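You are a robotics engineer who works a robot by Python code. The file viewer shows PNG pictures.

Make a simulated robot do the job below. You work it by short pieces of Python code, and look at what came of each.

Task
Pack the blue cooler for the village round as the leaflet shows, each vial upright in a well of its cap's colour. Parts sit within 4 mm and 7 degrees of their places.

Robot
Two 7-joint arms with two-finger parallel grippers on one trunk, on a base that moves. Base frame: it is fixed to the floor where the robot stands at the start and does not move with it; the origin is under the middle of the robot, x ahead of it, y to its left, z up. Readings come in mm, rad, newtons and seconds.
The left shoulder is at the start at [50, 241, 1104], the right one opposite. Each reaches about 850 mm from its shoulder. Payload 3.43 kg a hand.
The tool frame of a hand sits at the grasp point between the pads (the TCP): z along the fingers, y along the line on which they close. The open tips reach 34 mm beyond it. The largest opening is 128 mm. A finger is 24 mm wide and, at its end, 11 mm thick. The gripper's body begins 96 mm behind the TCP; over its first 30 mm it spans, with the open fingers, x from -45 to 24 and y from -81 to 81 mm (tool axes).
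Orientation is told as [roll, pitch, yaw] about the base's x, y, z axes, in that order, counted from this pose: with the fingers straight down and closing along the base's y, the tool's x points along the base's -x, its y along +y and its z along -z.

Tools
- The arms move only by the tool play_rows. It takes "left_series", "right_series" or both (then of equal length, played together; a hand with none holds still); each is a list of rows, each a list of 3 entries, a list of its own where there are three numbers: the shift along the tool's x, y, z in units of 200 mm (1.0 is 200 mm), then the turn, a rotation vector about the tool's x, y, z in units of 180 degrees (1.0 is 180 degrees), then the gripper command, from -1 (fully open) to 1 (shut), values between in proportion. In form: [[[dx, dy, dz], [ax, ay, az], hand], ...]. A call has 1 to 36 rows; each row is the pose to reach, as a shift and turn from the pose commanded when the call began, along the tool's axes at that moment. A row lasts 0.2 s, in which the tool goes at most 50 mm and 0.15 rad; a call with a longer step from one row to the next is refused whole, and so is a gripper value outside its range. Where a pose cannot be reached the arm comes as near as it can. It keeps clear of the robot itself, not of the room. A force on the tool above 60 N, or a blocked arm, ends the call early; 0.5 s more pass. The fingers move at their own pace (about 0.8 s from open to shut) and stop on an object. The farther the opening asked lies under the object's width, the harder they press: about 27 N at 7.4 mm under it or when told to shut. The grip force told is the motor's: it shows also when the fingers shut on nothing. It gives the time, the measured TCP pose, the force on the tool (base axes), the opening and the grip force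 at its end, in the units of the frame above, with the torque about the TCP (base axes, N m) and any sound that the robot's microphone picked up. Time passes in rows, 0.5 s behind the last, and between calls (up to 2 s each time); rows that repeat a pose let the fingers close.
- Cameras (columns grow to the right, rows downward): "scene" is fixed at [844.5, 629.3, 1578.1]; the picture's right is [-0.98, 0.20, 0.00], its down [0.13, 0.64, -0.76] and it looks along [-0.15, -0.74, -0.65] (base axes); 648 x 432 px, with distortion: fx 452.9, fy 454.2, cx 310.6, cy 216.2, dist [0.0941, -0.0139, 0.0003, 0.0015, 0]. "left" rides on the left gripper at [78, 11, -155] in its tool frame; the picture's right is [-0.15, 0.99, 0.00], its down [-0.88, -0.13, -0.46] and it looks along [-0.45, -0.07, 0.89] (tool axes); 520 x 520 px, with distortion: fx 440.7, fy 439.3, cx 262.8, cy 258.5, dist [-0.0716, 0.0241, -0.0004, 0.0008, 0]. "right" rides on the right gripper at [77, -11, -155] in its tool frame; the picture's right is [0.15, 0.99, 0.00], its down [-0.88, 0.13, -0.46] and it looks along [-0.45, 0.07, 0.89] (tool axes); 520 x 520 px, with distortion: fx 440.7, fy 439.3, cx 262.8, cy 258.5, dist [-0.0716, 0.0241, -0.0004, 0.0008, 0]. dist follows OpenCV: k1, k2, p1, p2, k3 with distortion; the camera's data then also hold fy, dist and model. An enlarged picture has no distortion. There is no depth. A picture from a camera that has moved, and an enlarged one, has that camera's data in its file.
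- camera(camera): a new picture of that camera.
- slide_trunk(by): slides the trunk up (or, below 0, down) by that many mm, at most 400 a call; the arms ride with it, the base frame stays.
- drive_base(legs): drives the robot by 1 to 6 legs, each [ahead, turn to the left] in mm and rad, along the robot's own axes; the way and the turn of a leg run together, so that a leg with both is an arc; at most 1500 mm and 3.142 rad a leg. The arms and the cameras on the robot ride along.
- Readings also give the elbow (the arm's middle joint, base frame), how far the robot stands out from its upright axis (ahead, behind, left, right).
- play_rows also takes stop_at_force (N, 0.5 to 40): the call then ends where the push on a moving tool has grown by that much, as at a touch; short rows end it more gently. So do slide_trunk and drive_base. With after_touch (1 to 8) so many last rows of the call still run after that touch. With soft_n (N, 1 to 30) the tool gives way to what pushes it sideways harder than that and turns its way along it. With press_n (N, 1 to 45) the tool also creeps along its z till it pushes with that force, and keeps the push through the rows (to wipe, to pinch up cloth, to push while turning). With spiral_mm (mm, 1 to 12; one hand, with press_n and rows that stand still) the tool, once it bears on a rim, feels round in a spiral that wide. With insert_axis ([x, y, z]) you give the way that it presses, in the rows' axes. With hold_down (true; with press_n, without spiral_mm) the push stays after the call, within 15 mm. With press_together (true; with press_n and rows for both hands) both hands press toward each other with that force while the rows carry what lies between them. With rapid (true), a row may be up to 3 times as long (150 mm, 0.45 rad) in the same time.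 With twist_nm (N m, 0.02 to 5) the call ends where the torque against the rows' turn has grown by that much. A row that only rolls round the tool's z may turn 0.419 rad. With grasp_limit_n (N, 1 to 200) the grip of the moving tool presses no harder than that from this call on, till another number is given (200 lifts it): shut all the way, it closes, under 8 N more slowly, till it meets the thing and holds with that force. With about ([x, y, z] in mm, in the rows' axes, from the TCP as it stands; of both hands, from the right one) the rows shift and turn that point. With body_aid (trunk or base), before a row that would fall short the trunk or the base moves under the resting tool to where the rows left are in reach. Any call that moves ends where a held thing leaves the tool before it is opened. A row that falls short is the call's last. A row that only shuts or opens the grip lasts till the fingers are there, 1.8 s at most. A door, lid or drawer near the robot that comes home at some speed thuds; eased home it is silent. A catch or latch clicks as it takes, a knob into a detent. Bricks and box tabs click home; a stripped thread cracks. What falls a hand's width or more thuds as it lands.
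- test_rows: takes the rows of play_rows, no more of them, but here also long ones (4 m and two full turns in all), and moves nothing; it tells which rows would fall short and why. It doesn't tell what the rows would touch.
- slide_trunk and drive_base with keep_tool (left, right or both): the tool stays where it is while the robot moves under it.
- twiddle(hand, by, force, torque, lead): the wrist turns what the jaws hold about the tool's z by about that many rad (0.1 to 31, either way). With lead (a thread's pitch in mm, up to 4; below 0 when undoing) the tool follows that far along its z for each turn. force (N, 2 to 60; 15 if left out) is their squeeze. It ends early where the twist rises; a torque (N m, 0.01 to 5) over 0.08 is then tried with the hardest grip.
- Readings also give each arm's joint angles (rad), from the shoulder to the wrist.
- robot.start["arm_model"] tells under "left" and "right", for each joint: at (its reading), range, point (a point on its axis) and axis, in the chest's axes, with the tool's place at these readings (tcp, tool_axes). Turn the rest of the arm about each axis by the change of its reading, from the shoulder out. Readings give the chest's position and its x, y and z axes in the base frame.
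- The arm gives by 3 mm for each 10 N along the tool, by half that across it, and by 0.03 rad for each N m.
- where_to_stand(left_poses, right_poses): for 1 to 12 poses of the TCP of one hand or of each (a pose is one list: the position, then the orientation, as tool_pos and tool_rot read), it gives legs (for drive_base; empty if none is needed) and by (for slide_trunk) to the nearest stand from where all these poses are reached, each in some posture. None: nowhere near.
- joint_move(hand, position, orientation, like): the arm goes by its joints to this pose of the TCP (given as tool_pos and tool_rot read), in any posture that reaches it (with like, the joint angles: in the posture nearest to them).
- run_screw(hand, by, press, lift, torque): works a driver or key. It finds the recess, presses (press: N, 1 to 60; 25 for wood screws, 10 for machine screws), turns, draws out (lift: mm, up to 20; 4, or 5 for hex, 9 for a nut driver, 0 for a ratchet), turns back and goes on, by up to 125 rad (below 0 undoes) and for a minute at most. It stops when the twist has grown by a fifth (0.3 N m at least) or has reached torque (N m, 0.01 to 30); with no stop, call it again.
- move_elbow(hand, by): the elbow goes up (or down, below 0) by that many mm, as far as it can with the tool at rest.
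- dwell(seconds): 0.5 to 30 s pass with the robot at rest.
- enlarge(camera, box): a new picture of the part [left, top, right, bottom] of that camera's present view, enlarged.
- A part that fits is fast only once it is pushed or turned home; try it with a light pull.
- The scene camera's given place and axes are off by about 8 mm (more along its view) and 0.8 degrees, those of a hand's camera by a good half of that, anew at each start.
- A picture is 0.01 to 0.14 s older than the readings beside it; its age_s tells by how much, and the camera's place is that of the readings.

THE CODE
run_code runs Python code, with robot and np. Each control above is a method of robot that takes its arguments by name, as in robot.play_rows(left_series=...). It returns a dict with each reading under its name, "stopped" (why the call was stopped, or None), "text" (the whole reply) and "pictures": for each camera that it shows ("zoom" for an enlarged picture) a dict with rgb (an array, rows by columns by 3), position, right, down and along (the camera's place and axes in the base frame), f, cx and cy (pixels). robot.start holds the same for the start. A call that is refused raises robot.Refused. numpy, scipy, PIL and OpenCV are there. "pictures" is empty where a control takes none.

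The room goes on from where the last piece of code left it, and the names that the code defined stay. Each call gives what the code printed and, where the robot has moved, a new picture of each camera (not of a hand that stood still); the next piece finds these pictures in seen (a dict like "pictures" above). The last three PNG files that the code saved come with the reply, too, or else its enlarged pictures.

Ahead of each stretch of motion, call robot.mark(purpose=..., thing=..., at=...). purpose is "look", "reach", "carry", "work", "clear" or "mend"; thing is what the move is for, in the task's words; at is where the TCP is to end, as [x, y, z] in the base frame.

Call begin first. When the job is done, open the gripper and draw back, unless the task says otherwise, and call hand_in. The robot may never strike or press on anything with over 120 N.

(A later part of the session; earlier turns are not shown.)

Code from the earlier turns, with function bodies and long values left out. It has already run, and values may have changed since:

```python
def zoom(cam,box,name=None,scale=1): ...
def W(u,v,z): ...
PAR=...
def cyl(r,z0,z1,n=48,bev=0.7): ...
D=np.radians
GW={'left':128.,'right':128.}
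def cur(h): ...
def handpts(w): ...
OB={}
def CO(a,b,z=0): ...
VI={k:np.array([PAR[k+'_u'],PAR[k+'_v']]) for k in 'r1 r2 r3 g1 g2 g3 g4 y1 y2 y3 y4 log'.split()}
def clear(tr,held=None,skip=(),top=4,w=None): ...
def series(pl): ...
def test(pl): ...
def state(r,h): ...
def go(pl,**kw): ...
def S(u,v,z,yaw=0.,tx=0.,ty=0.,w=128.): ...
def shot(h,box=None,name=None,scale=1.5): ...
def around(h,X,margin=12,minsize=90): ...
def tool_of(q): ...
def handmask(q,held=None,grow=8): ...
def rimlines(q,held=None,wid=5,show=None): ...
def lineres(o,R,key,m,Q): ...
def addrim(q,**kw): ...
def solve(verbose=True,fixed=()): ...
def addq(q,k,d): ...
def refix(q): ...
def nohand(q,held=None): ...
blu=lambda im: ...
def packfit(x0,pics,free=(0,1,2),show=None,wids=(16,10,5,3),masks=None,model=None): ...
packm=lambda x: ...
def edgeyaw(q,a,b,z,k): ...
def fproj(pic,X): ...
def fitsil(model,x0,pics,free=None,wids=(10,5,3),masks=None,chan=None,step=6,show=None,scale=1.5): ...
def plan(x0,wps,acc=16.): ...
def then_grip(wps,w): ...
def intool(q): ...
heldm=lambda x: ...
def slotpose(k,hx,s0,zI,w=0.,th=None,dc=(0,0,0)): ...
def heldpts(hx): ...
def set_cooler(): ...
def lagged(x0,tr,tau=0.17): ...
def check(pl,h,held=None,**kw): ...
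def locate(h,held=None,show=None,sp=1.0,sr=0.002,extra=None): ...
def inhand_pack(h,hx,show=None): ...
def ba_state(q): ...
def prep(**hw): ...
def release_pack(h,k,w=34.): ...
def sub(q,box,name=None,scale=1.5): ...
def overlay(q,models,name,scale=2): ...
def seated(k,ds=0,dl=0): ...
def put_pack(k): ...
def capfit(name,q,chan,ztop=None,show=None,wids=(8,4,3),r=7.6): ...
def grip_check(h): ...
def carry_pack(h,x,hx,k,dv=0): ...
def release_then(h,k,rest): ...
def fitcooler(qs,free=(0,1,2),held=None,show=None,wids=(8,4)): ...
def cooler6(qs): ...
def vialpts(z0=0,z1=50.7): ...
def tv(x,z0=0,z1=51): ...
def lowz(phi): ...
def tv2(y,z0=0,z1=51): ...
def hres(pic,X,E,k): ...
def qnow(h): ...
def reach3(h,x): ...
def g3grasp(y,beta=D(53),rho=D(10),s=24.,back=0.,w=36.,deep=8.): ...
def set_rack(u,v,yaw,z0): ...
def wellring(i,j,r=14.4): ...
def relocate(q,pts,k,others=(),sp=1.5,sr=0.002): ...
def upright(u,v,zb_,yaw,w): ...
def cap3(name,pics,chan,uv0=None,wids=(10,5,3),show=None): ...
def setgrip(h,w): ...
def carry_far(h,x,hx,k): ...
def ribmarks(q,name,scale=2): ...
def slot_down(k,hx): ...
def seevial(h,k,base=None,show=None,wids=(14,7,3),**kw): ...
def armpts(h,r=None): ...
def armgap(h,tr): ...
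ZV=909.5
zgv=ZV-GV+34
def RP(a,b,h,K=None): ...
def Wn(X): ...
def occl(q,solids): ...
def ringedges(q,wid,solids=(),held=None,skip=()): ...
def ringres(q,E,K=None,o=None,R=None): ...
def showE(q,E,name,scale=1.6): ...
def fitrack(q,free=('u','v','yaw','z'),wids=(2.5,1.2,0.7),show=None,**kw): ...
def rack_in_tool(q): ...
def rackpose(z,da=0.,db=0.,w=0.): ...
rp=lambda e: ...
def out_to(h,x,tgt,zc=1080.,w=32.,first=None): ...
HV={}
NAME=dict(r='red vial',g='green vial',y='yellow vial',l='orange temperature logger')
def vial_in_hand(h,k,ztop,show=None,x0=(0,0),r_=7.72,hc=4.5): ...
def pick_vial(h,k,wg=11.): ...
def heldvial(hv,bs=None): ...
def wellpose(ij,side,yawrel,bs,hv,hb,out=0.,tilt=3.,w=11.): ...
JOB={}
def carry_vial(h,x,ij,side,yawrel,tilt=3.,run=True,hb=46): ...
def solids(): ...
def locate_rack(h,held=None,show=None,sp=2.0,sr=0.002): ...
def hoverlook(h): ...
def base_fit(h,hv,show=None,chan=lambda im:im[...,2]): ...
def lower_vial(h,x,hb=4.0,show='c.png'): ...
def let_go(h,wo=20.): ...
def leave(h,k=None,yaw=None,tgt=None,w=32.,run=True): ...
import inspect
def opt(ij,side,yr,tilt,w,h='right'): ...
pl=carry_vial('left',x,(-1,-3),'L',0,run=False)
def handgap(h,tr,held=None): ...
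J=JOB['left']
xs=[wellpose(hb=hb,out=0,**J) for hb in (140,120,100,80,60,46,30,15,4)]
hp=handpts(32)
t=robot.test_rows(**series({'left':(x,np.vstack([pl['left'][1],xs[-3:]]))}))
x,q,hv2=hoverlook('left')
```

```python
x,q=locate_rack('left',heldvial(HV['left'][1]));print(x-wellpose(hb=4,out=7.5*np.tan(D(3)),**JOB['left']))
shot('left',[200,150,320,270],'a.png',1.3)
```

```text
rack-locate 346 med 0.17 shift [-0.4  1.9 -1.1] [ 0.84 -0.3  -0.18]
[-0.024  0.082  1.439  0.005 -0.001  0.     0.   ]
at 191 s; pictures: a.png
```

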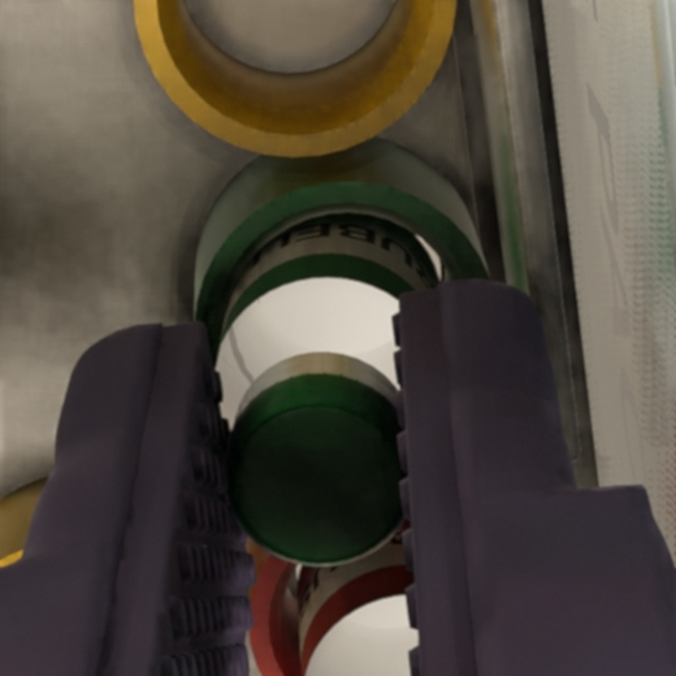

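```python
let_go('left')
r=leave('left','y3',45)
x=pick_vial('right','g1')
```

```text
grip 192.1 None 19.6 0.1 F [ 0.431  0.253 -0.1  ] []
rack-locate 339 med 0.16 shift [-0.9  2.1 -0.5] [ 0.82 -0.27 -0.22]
[('vg4', (-1.1, 45, 'hand')), ('inL', (5.0, 0, 'hand')), ('tube', (8.4, 1, 'hand')), ('vr3', (11.1, 46, 'hand')), ('ribL', (19.9, 44, 'hand'))] arm gap 39
rows 19 | every row is in reach
stopped: None ['time: 196.3', "left joints allow a turn about the tool's z of: [0.873, -5.061]", 'stops so far: 1, the hardest at 63 N']
left at [ 530.891 -760.031  982.2     44.435    0.115    0.344] err [-3.095  0.79  -2.3   -0.565  0.115  0.344] F [ 0.253 -0.431  0.   ] M [-0.005  0.013  0.   ] w 31.6 0.0 q [1.939, 1.096, -2.082, 1.539, -1.389, 1.398, -1.993]
seen g1 [538.639 -68.219   7.651] 0.56 162
[('g2', (21.9, 4, 'hand')), ('g3', (24.3, 4, 'hand')), ('wallR', (37.2, 4, 'hand')), ('table', (42.5, 4, 'hand'))]
stopped: None ['time: 198.3', "right joints allow a turn about the tool's z of: [3.84, -2.094]", 'stops so far: 1, the hardest at 63 N']
right at [539.024 -68.04  935.6   -80.767  -0.057  -0.229] err [ 0.385  0.179  1.1    0.094 -0.057 -0.229] F [ 0.723 -0.086 -0.1  ] M [-0.012 -0.028  0.02 ] w 14.6 8.9 q [1.717, 0.927, -1.916, 1.772, -1.532, 1.33, -0.895]
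in hand [ 1.276 -0.144 25.509] 0.58 82
at 198 s; pictures: scene, right, left, a.png
```

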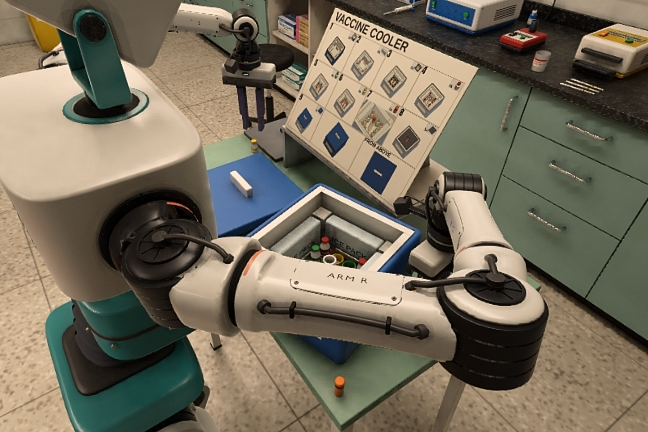

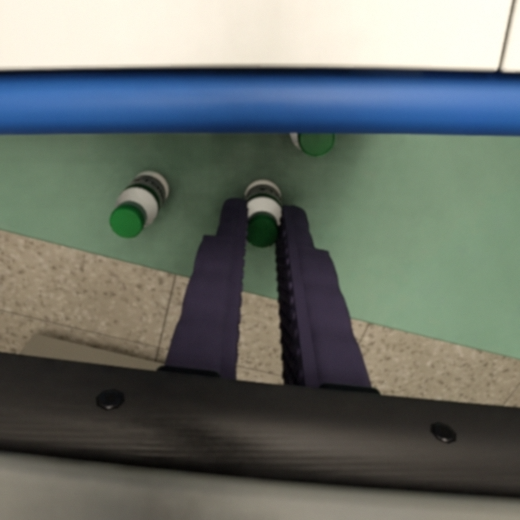

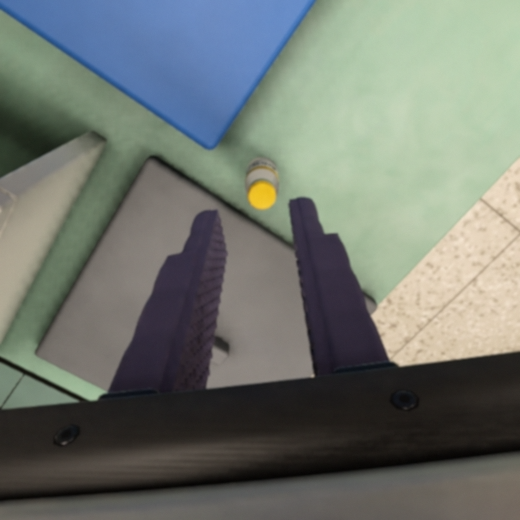

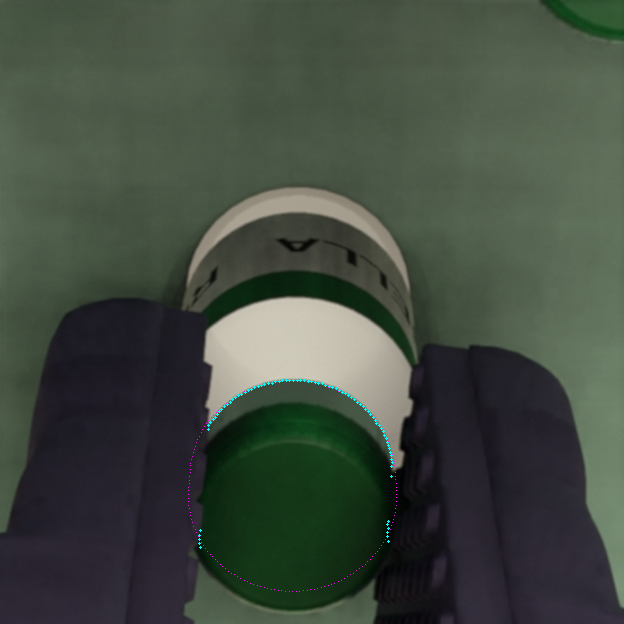

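```python
k,hv=HV['right'];hv=np.array([-0.2,-0.1,hv[2]]);bs,e,n=base_fit('right',hv,'c.png');print(bs,e,n);HV['right']=(k,hv)
r=carry_vial('right',x,(3,-1),'F',-90)
x,q,hv2=hoverlook('right')
```

```text
[-0.178  0.434] 0.24 81
foot [-0.178  0.432] 0.24 81
[('inF', (7.9, 33, 'hand')), ('vr4', (13.3, 28, 'held')), ('tube', (20.2, 61, 'held')), ('ribF', (21.1, 28, 'held'))] arm gap 256
rows 14 | every row is in reach
stopped: None ['time: 201.6', "right joints allow a turn about the tool's z of: [3.84, -2.618]", 'stops so far: 1, the hardest at 63 N']
right at [ 691.793 -234.356 1007.3    -72.684    3.209    0.172] err [ 0.164  0.054  0.373 -0.01   0.209  0.172] F [ 0.283 -0.878 -0.3  ] M [-0.003  0.045  0.02 ] w 14.9 13.2 q [1.901, 0.602, -1.831, 2.222, -1.337, 1.368, -0.305]
rack-locate 260 med 0.19 shift [-0.2  0.9 -0.7] [ 0.38  0.02 -0.01]
cap now [-0.518  0.191] was [-0.2 -0.1] 0.77
off target [ 0.561  0.85  -0.364]
at 202 s; pictures: scene, right, c.png, a.png, b.png
```

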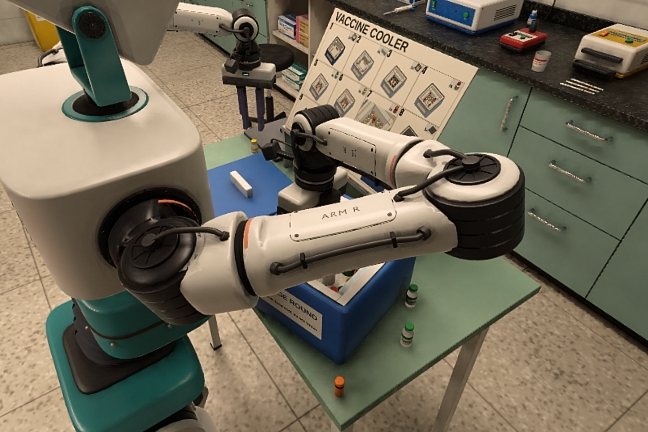

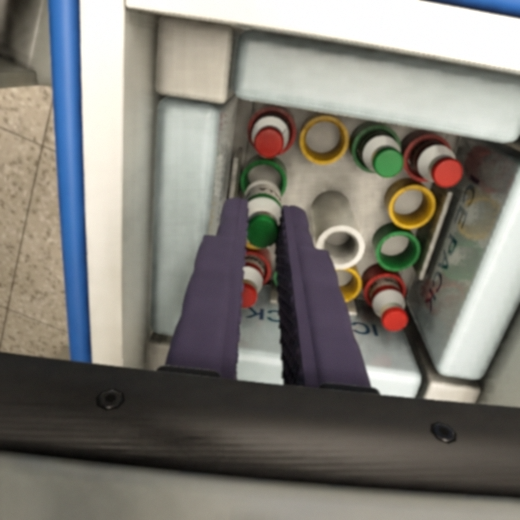

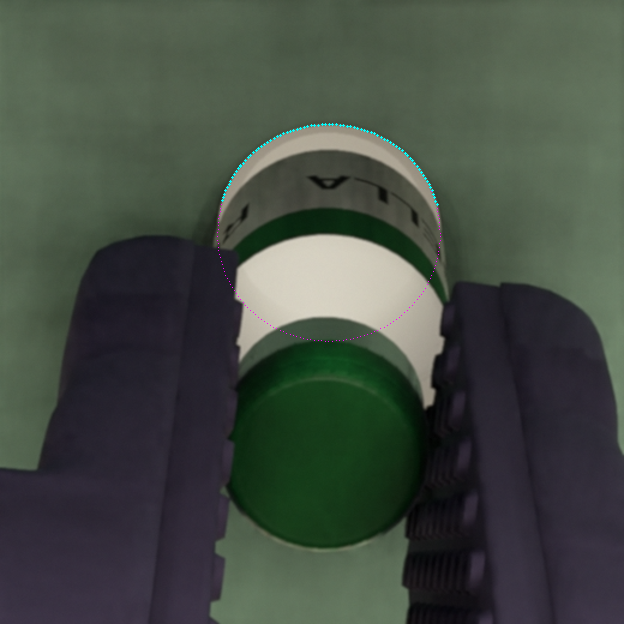

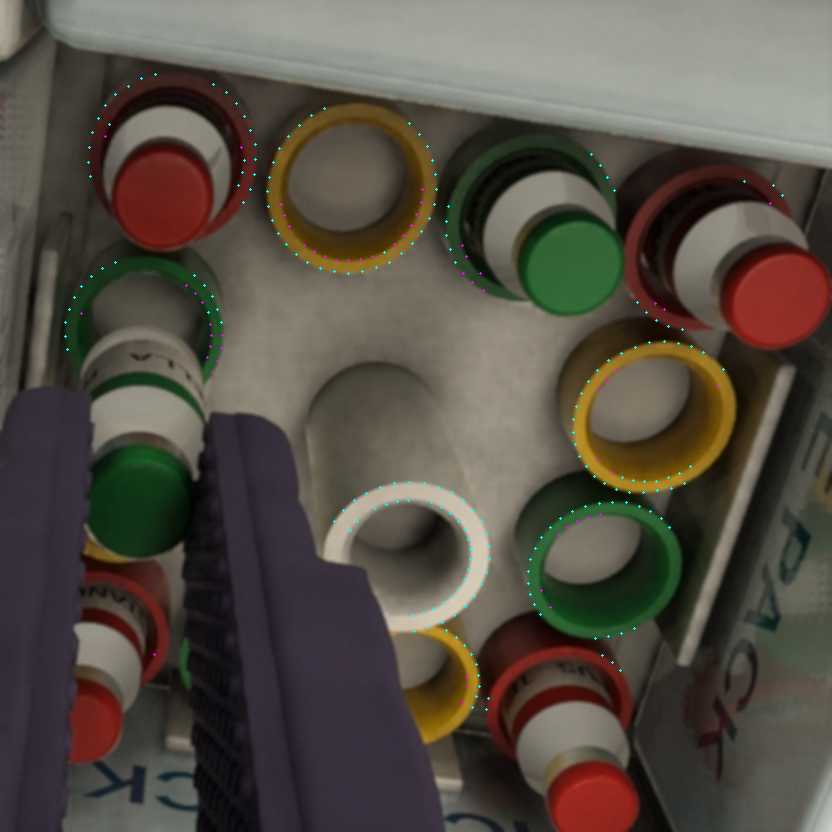

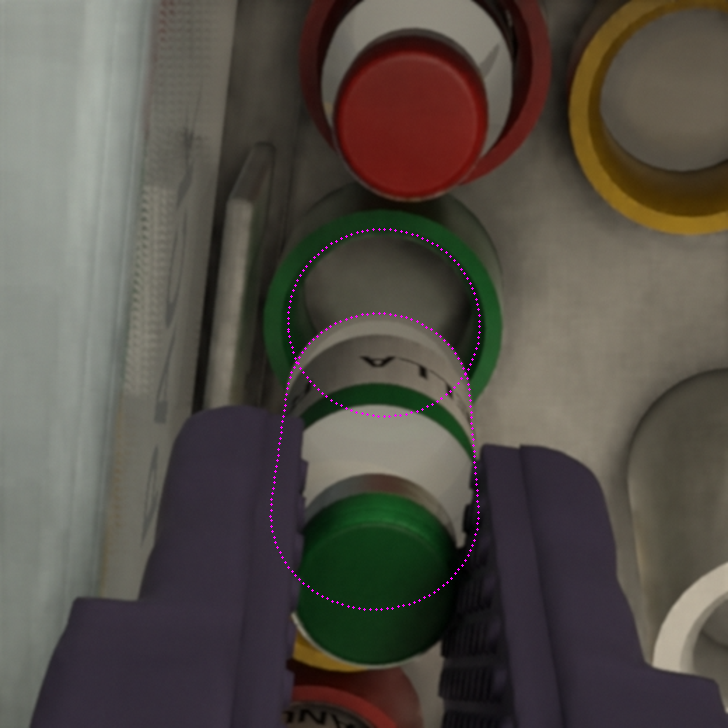

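```python
r=lower_vial('right',x)
assert r['stopped'] is None
let_go('right')
r=leave('right','g3',-75)
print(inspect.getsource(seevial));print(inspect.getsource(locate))
```

```text
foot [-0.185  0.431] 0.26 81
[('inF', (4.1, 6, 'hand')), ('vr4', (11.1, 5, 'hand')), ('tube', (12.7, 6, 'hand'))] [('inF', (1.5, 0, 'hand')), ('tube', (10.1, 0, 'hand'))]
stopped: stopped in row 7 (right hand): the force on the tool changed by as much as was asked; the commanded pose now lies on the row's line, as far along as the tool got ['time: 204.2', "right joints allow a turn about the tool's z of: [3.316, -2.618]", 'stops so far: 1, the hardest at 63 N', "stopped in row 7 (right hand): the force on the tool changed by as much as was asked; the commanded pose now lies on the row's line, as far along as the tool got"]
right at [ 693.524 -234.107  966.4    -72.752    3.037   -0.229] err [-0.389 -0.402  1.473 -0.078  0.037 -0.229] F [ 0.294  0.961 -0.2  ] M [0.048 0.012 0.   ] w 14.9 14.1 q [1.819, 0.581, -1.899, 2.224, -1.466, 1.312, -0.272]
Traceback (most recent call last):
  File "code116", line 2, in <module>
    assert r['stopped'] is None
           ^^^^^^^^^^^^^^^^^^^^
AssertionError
at 204 s; pictures: scene, right, c.png
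```

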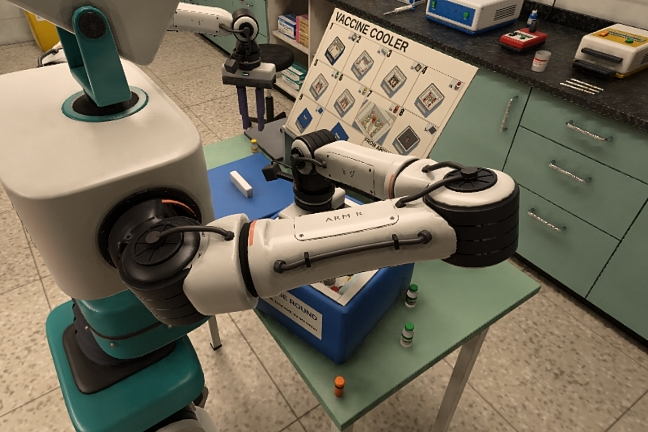

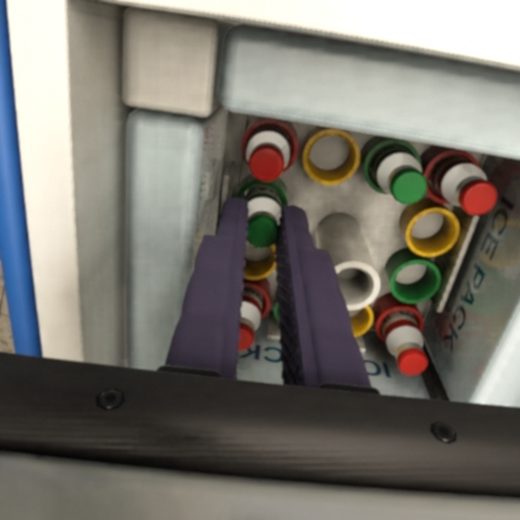

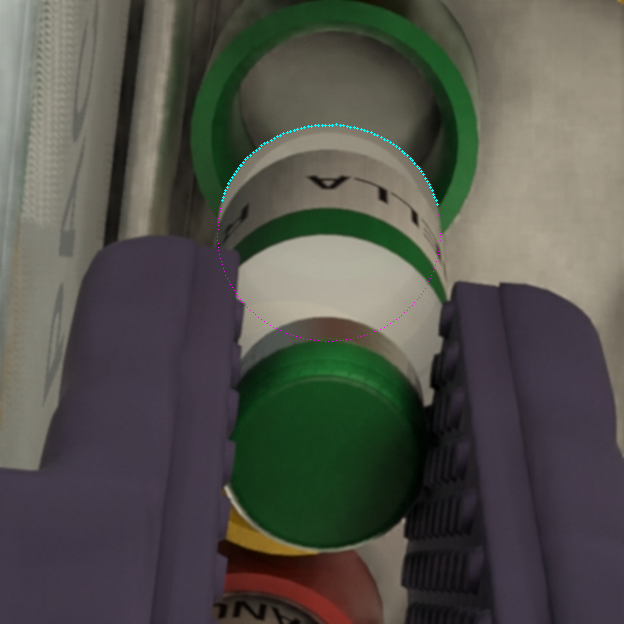

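```python
def seated(h):
    x,q=locate_rack(h,heldvial(HV[h][1]));J=JOB[h];d=(x-wellpose(hb=4,out=7.5*np.tan(D(J['tilt'])),**J))[:3];print('from target',d)
    assert d[2]<3.5 and np.linalg.norm(d[:2])<2.5
seated('right')
let_go('right')
r=leave('right','g3',-75)
```

```text
rack-locate 198 med 0.16 shift [-1.   0.6 -1.3] [ 0.2   0.24 -0.25]
from target [-1.     0.227  0.044]
grip 204.9 None 19.7 0.1 F [-0.494 -0.66   0.2  ] []
rack-locate 200 med 0.15 shift [-1.1  0.7 -1.6] [ 0.26  0.21 -0.22]
[('vg1', (-0.2, 33, 'hand')), ('inF', (2.3, 32, 'hand')), ('tube', (9.2, 35, 'hand')), ('vr4', (12.0, 0, 'hand')), ('ribF', (19.1, 0, 'hand'))] arm gap 255
rows 13 | every row is in reach
stopped: None ['time: 207.9', "right joints allow a turn about the tool's z of: [3.84, -2.094]", 'stops so far: 1, the hardest at 63 N']
right at [601.173 -53.004 986.4   -75.324  -0.057   0.286] err [ 1.373  0.496  1.9   -0.324 -0.057  0.286] F [-0.5    0.101  0.4  ] M [ 0.008  0.018 -0.02 ] w 31.5 0.1 q [1.794, 1.126, -1.845, 2.03, -1.513, 1.459, -0.927]
at 208 s; pictures: scene, right, 438_zoom.png, 441_zoom.png
```

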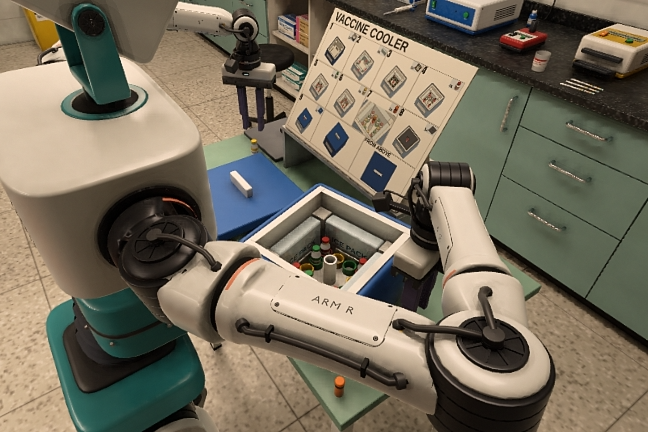

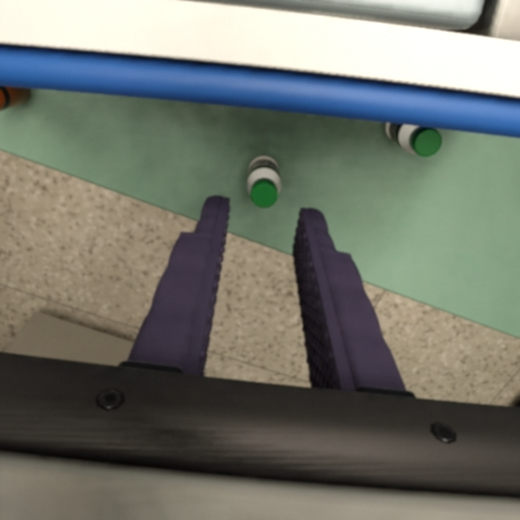

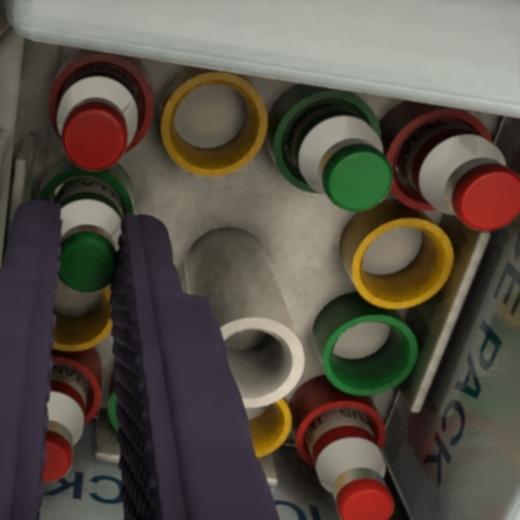

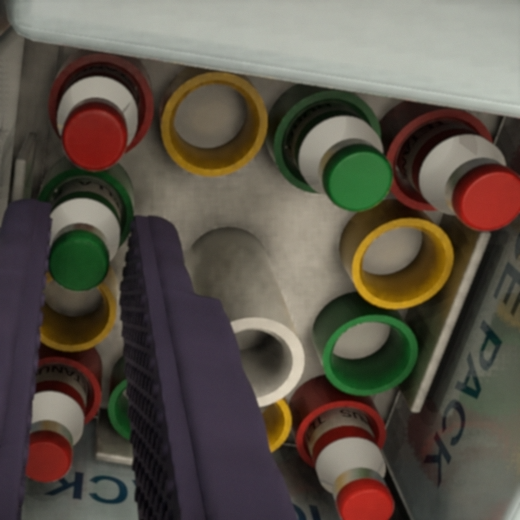

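```python
x0=cur('right');g2m,e,n=seevial('right','g2',show='b.png');print(g2m,e,n,VI['g2'])
xl,q=locate('right',None,sp=2);G2=g2m[:2]+(xl[:2]-x0[:2]);print('g2 by rim',G2)
x=pick_vial('right','g3')
```

```text
[ 530.16  -115.698    6.612] 0.98 115 [ 530.221 -115.469]
locate right lines 2 rms 0.12 shift [-0.3  1.  -1.2] [-0.04 -0.   -0.  ] -> [601.5 -52.  984.5]
g2 by rim [ 529.848 -114.672]
seen g3 [600.838 -54.464   7.654] 0.42 167
[('wallR', (39.1, 4, 'hand')), ('wallF', (40.8, 4, 'hand')), ('table', (42.5, 4, 'hand')), ('g2', (49.7, 4, 'hand'))]
stopped: None ['time: 210.2', "right joints allow a turn about the tool's z of: [3.84, -2.094]", 'stops so far: 1, the hardest at 63 N']
right at [600.653 -55.28  934.1   -75.324  -0.057   0.286] err [-0.185 -0.816 -0.4    0.019 -0.057  0.286] F [ 0.372  1.145 -0.6  ] M [-0.035 -0.007  0.02 ] w 14.8 13.5 q [1.731, 1.1, -1.939, 2.014, -1.599, 1.332, -0.909]
in hand [ 0.855 -0.165 24.005] 0.53 63
at 210 s; pictures: scene, right, b.png, a.png
```

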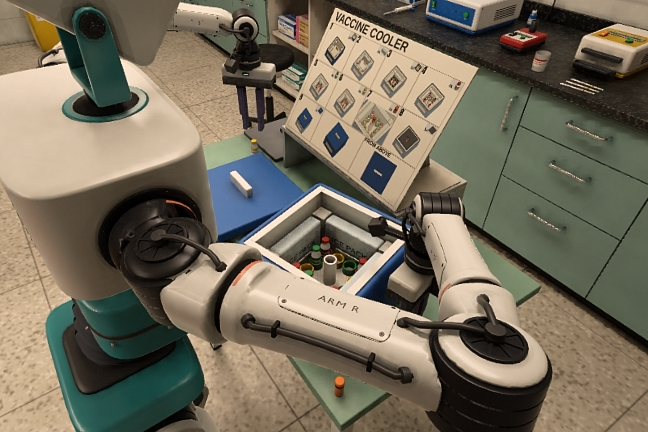

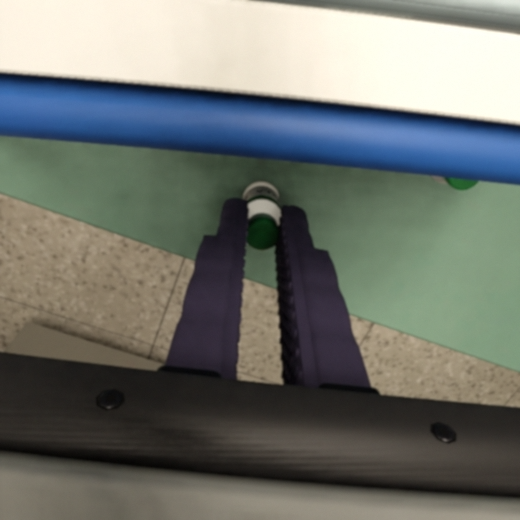

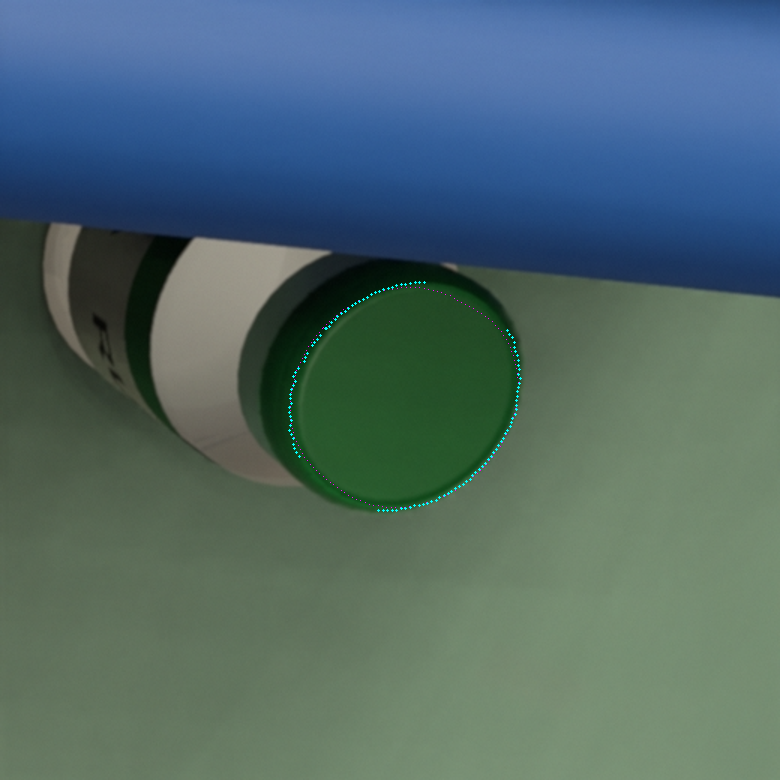

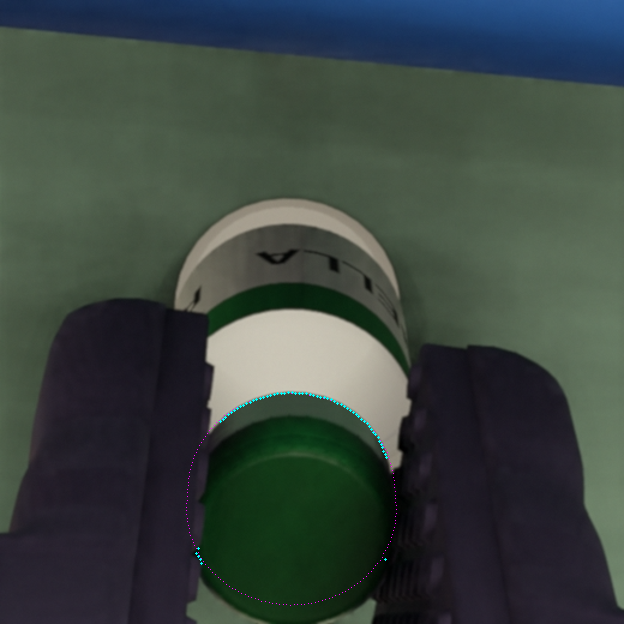

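```python
VI['g2']=np.array([530.5,-115.3])
k,hv=HV['right'];hv=np.array([-0.85,-0.1,hv[2]]);HV['right']=(k,hv)
r=carry_vial('right',x,(1,3),'F',-90)
x,q,hv2=hoverlook('right')
```

```text
foot [-0.872 -0.383] 0.24 80
[('inR', (6.8, 31, 'hand')), ('vr2', (15.6, 26, 'held')), ('ribR', (19.4, 31, 'held')), ('tube', (21.7, 23, 'held'))] arm gap 319
rows 13 | every row is in reach
stopped: None ['time: 213.2', "right joints allow a turn about the tool's z of: [3.84, -2.443]", 'stops so far: 1, the hardest at 63 N']
right at [ 643.043 -188.215 1004.9    -72.694    3.38    -0.172] err [-0.032 -2.878 -0.482 -0.02   0.38  -0.172] F [ 0.3    0.199 -0.3  ] M [-0.046  0.019 -0.03 ] w 14.8 13.3 q [1.876, 0.74, -1.848, 2.11, -1.363, 1.433, -0.545]
rack-locate 448 med 0.21 shift [ 0.3  1.1 -1.4] [ 0.23 -0.06 -0.02]
cap now [-0.865  0.221] was [-0.85 -0.1 ] 0.61
off target [ 0.603 -0.879 -2.271]
at 213 s; pictures: scene, right, a.png, b.png
```

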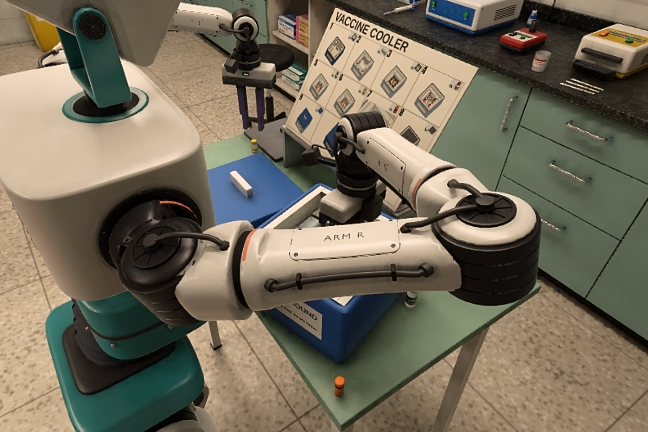

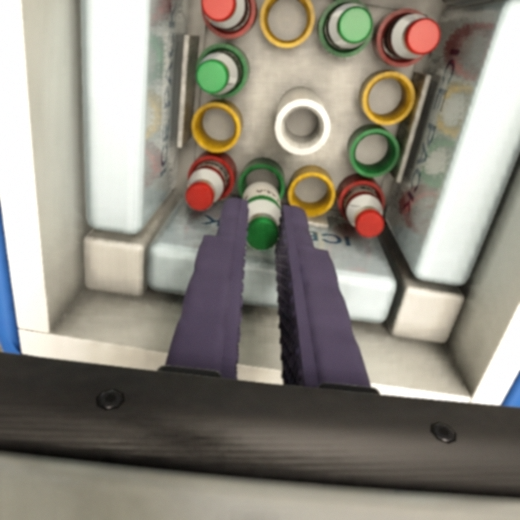

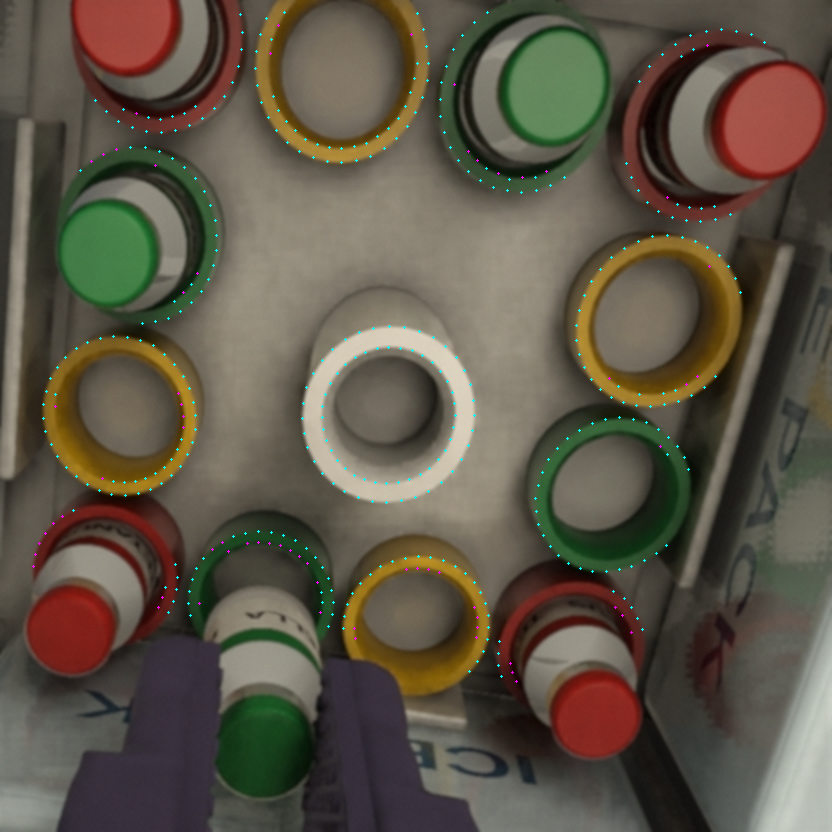

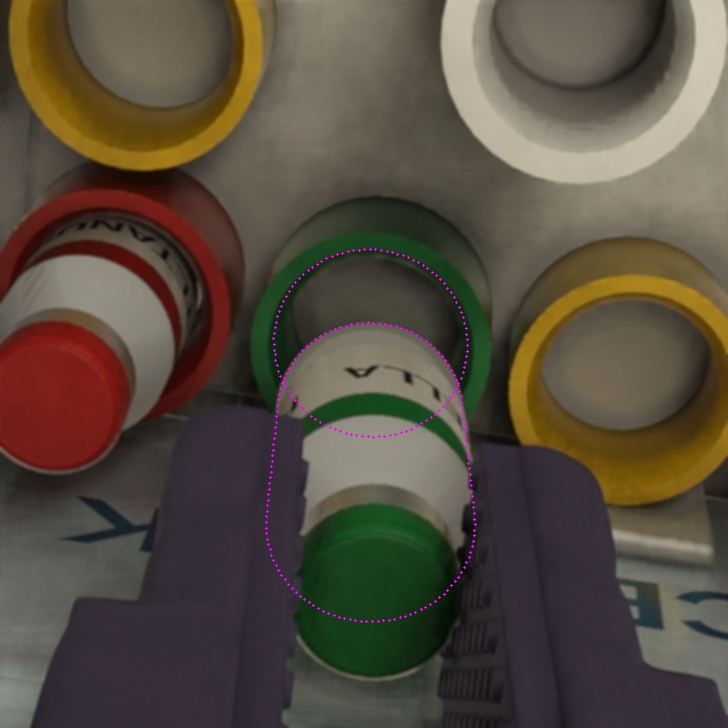

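```python
TUBEQ=[q,shot('right',[260,80,350,170])]
r=lower_vial('right',x)
seated('right')
let_go('right')
nR=np.array([-np.sin(PAR['cyaw']),np.cos(PAR['cyaw'])])
tg2=S(*(VI['g2']+4*nR),zgv+50,PAR['cyaw']-np.pi/2)
pl=leave('right',tgt=tg2,run=False)
```

```text
foot [-0.879 -0.385] 0.24 80
[('inR', (5.7, 6, 'hand')), ('vr2', (7.0, 6, 'hand')), ('ribR', (16.4, 6, 'hand'))] [('vr2', (4.5, 0, 'hand')), ('inR', (5.7, 0, 'hand'))]
stopped: None ['time: 215.2', "right joints allow a turn about the tool's z of: [3.491, -2.443]", 'stops so far: 1, the hardest at 63 N']
right at [ 645.459 -184.782  965.7    -72.575    2.865   -0.057] err [ 0.099 -0.15   2.318  0.099 -0.135 -0.057] F [-0.5    0.101  0.3  ] M [ 0.009 -0.004 -0.01 ] w 14.8 13.4 q [1.798, 0.747, -1.895, 2.126, -1.473, 1.365, -0.525]
rack-locate 361 med 0.20 shift [-0.2  0.1 -1.7] [ 0.18 -0.12 -0.11]
from target [0.035 0.671 0.572]
grip 216.0 None 19.4 0.1 F [-0.538  0.009 -0.4  ] []
rack-locate 368 med 0.20 shift [-0.2  0.9 -1.4] [ 0.17 -0.09 -0.09]
[('vg3', (0.0, 0, 'hand')), ('vr2', (4.2, 0, 'hand')), ('inR', (5.3, 0, 'hand')), ('wallB', (9.2, 46, 'hand')), ('wallR', (9.2, 46, 'hand'))] arm gap 323
rows 11 | every row is in reach
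at 216 s; pictures: scene, right, c.png
```

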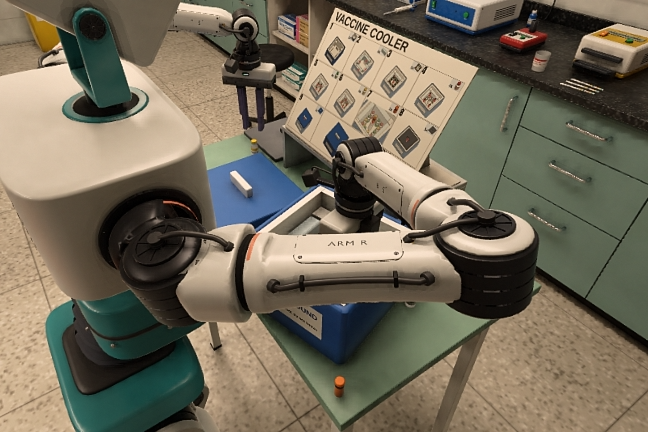

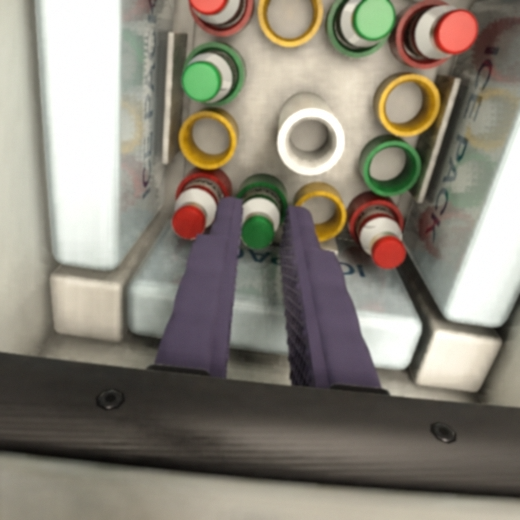

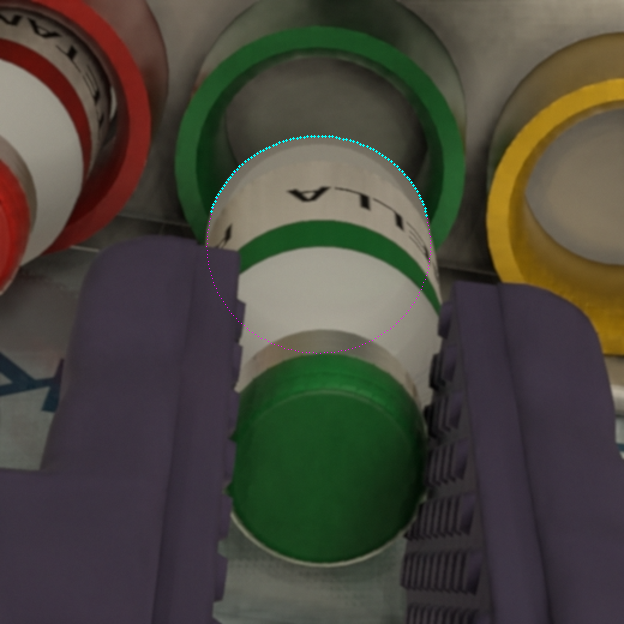

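```python
tg2=S(*(VI['g2']+10*nR),1064,PAR['cyaw']-np.pi/2)
robot.mark(purpose='reach',thing=NAME['g'],at=W(*VI['g2'],zgv).tolist())
r=leave('right',tgt=tg2)
x0=cur('right');z=shot('right',around('right',W(*VI['g2'],905)[None],minsize=90))
overlay(z,[cyl(7.7,ZV-6.5,ZV,bev=.5)+W(*VI['g2'],0)],'a.png',1.4)
xl,q=locate('right',None,sp=2)
```

```text
rack-locate 365 med 0.21 shift [-0.2  0.9 -1.4] [ 0.17 -0.05 -0.05]
[('vg3', (0.0, 0, 'hand')), ('vr2', (4.2, 24, 'hand')), ('inR', (5.3, 0, 'hand')), ('ribR', (16.8, 0, 'hand')), ('tube', (21.2, 28, 'hand'))] arm gap 324
rows 9 | every row is in reach
stopped: None ['time: 218.3', "right joints allow a turn about the tool's z of: [4.189, -1.92]", 'stops so far: 1, the hardest at 63 N']
right at [ 524.933 -104.746 1067.4    -73.032    0.172    0.115] err [-2.61   1.001  3.4   -0.236  0.172  0.115] F [-0.544  0.77  -0.6  ] M [0.029 0.042 0.01 ] w 32.4 0.0 q [1.927, 0.812, -1.803, 1.684, -1.323, 1.574, -1.014]
locate right lines 3 rms 0.14 shift [-1.   3.3 -0.2] [ 0.03  0.   -0.01] -> [ 524.7 -102.  1066.5]
at 218 s; pictures: scene, right, a.png
```

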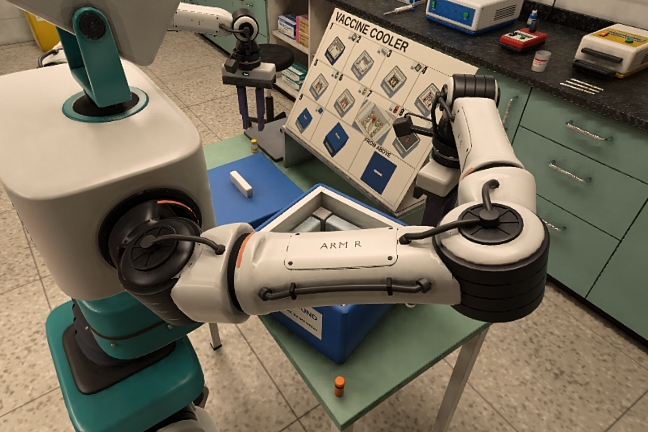

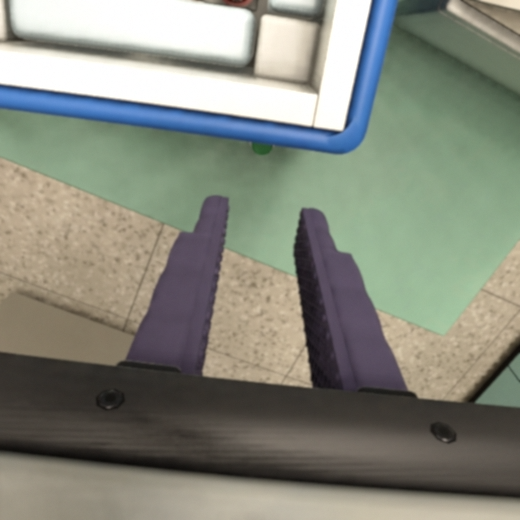

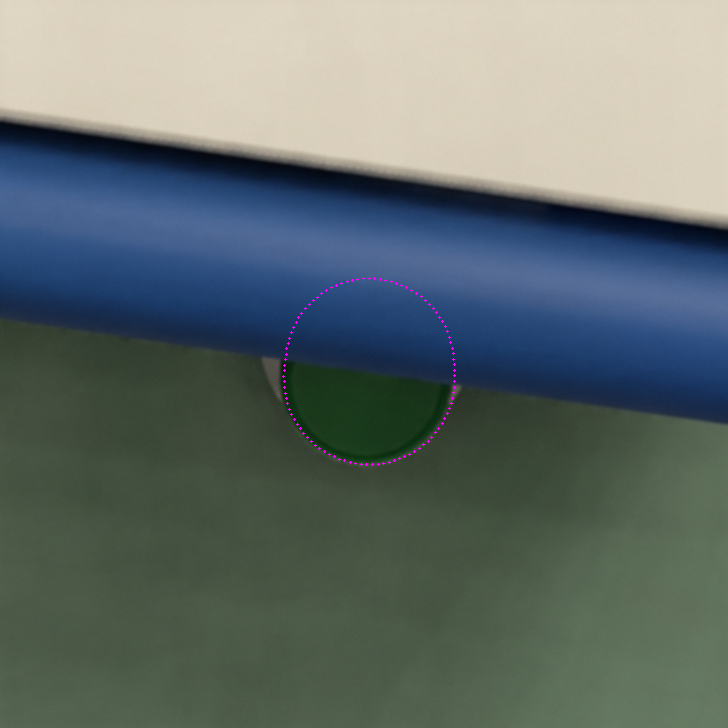

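```python
h='right';k='g2';x=cur(h);c_=VI[k]+[0.4,0.1]+0.5*nR
t=S(c_[0],c_[1],zgv,PAR['cyaw']-np.pi/2,w=GW[h]);u=t.copy();u[2]+=45;u[:2]+=2*nR;v=t.copy();v[2]+=6
pl=prep(**{h:(x,then_grip([(u,20,35),(v,0,25),(t,0,6)],11.))});print(clear(lagged(*pl[h])[:-3],skip=[k]));test(pl)
robot.mark(purpose='reach',thing=NAME['g'],at=W(*t[:3]).tolist())
r=go(pl);del OB[k];x=cur(h);shot(h,[200,150,320,270],'a.png',1.3)
```

```text
[('wallB', (10.5, 12, 'hand')), ('wallR', (10.5, 12, 'hand')), ('post-11', (36.3, 12, 'hand')), ('inR', (39.8, 12, 'hand'))]
rows 8 | every row is in reach
stopped: None ['time: 221.2', "right joints allow a turn about the tool's z of: [3.84, -1.92]", 'stops so far: 1, the hardest at 63 N']
right at [ 530.847 -115.468  934.5    -72.86    -0.      -0.286] err [ 0.095 -0.745  0.    -0.065 -0.    -0.286] F [ 0.461 -0.193  0.2  ] M [-0.035 -0.007 -0.04 ] w 14.4 13.8 q [1.714, 0.792, -1.923, 1.735, -1.515, 1.311, -0.939]
at 221 s; pictures: scene, right, a.png
```

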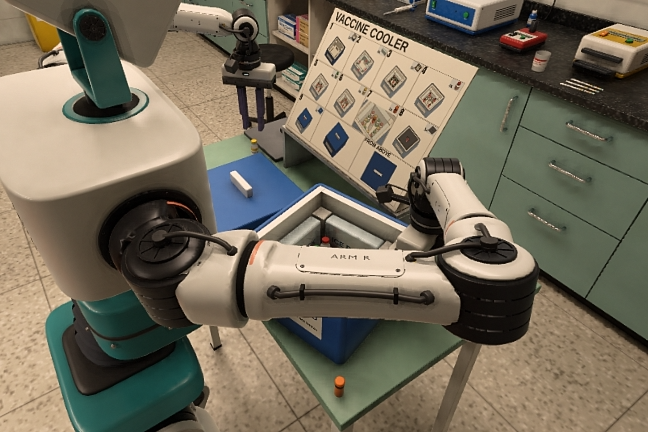

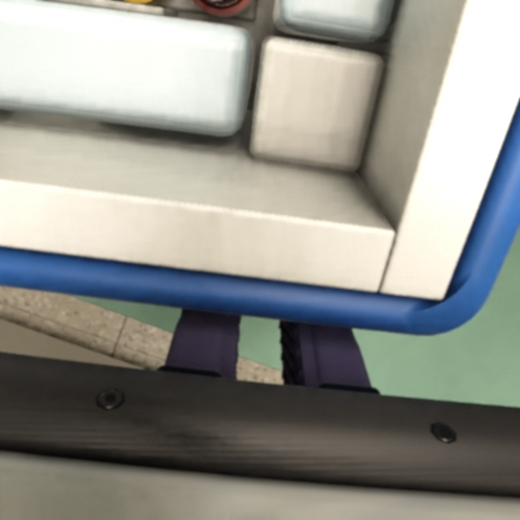

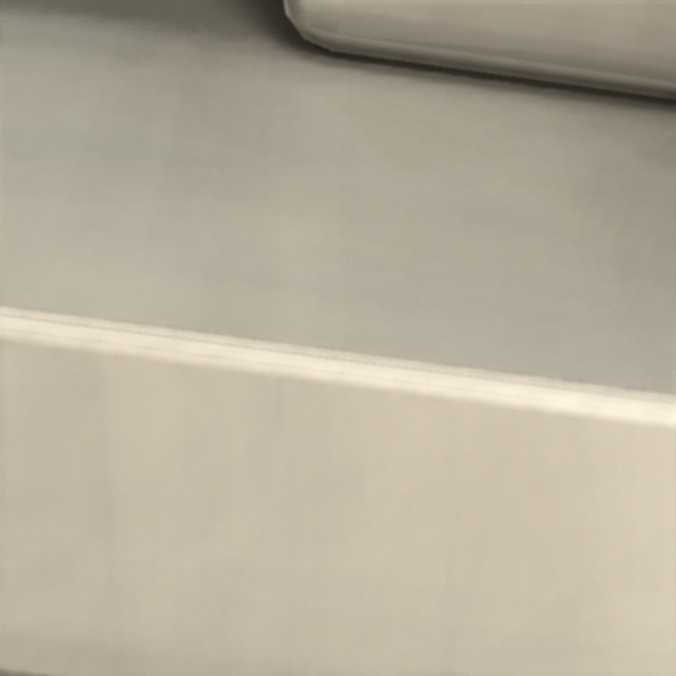

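```python
HV['right']=('g2',np.array([0.,0.,24.7]))
_bf=base_fit
def base_fit(h,hv,show=None):
    try: return _bf(h,hv,show)
    except Exception as e: return hv[:2].copy(),9,0
pl=carry_vial('right',x,(-3,1),'B',-90,run=False)
JOB['right']['bs']=np.zeros(2)
robot.mark(purpose='carry',thing=NAME['g'],at=W(*wellpose(hb=4,**JOB['right'])[:3]).tolist())
r=go(pl)
x,q,hv2=hoverlook('right')
```

```text
foot [0. 0.] 9 0
[('wallR', (2.6, 44, 'held')), ('inB', (7.7, 31, 'hand')), ('wallB', (9.5, 0, 'hand')), ('vr1', (13.3, 63, 'held'))] arm gap 307
rows 13 | every row is in reach
stopped: None ['time: 224.2', "right joints allow a turn about the tool's z of: [3.491, -2.443]", 'stops so far: 1, the hardest at 63 N']
right at [ 604.074 -228.911 1007.1    -72.523   -3.037    0.229] err [-0.47   0.007  1.003  0.151 -0.037  0.229] F [-0.199  0.3    0.   ] M [ 0.028 -0.012 -0.01 ] w 14.4 13.2 q [1.861, 0.62, -1.831, 2.016, -1.44, 1.365, -0.504]
rack-locate 390 med 0.18 shift [ 0.6  1.2 -1.3] [ 0.1 -0.  -0. ]
cap now [0.648 0.317] was [0. 0.] 0.67
off target [ 1.023  0.802 -0.477]
at 224 s; pictures: scene, right, a.png, b.png
```

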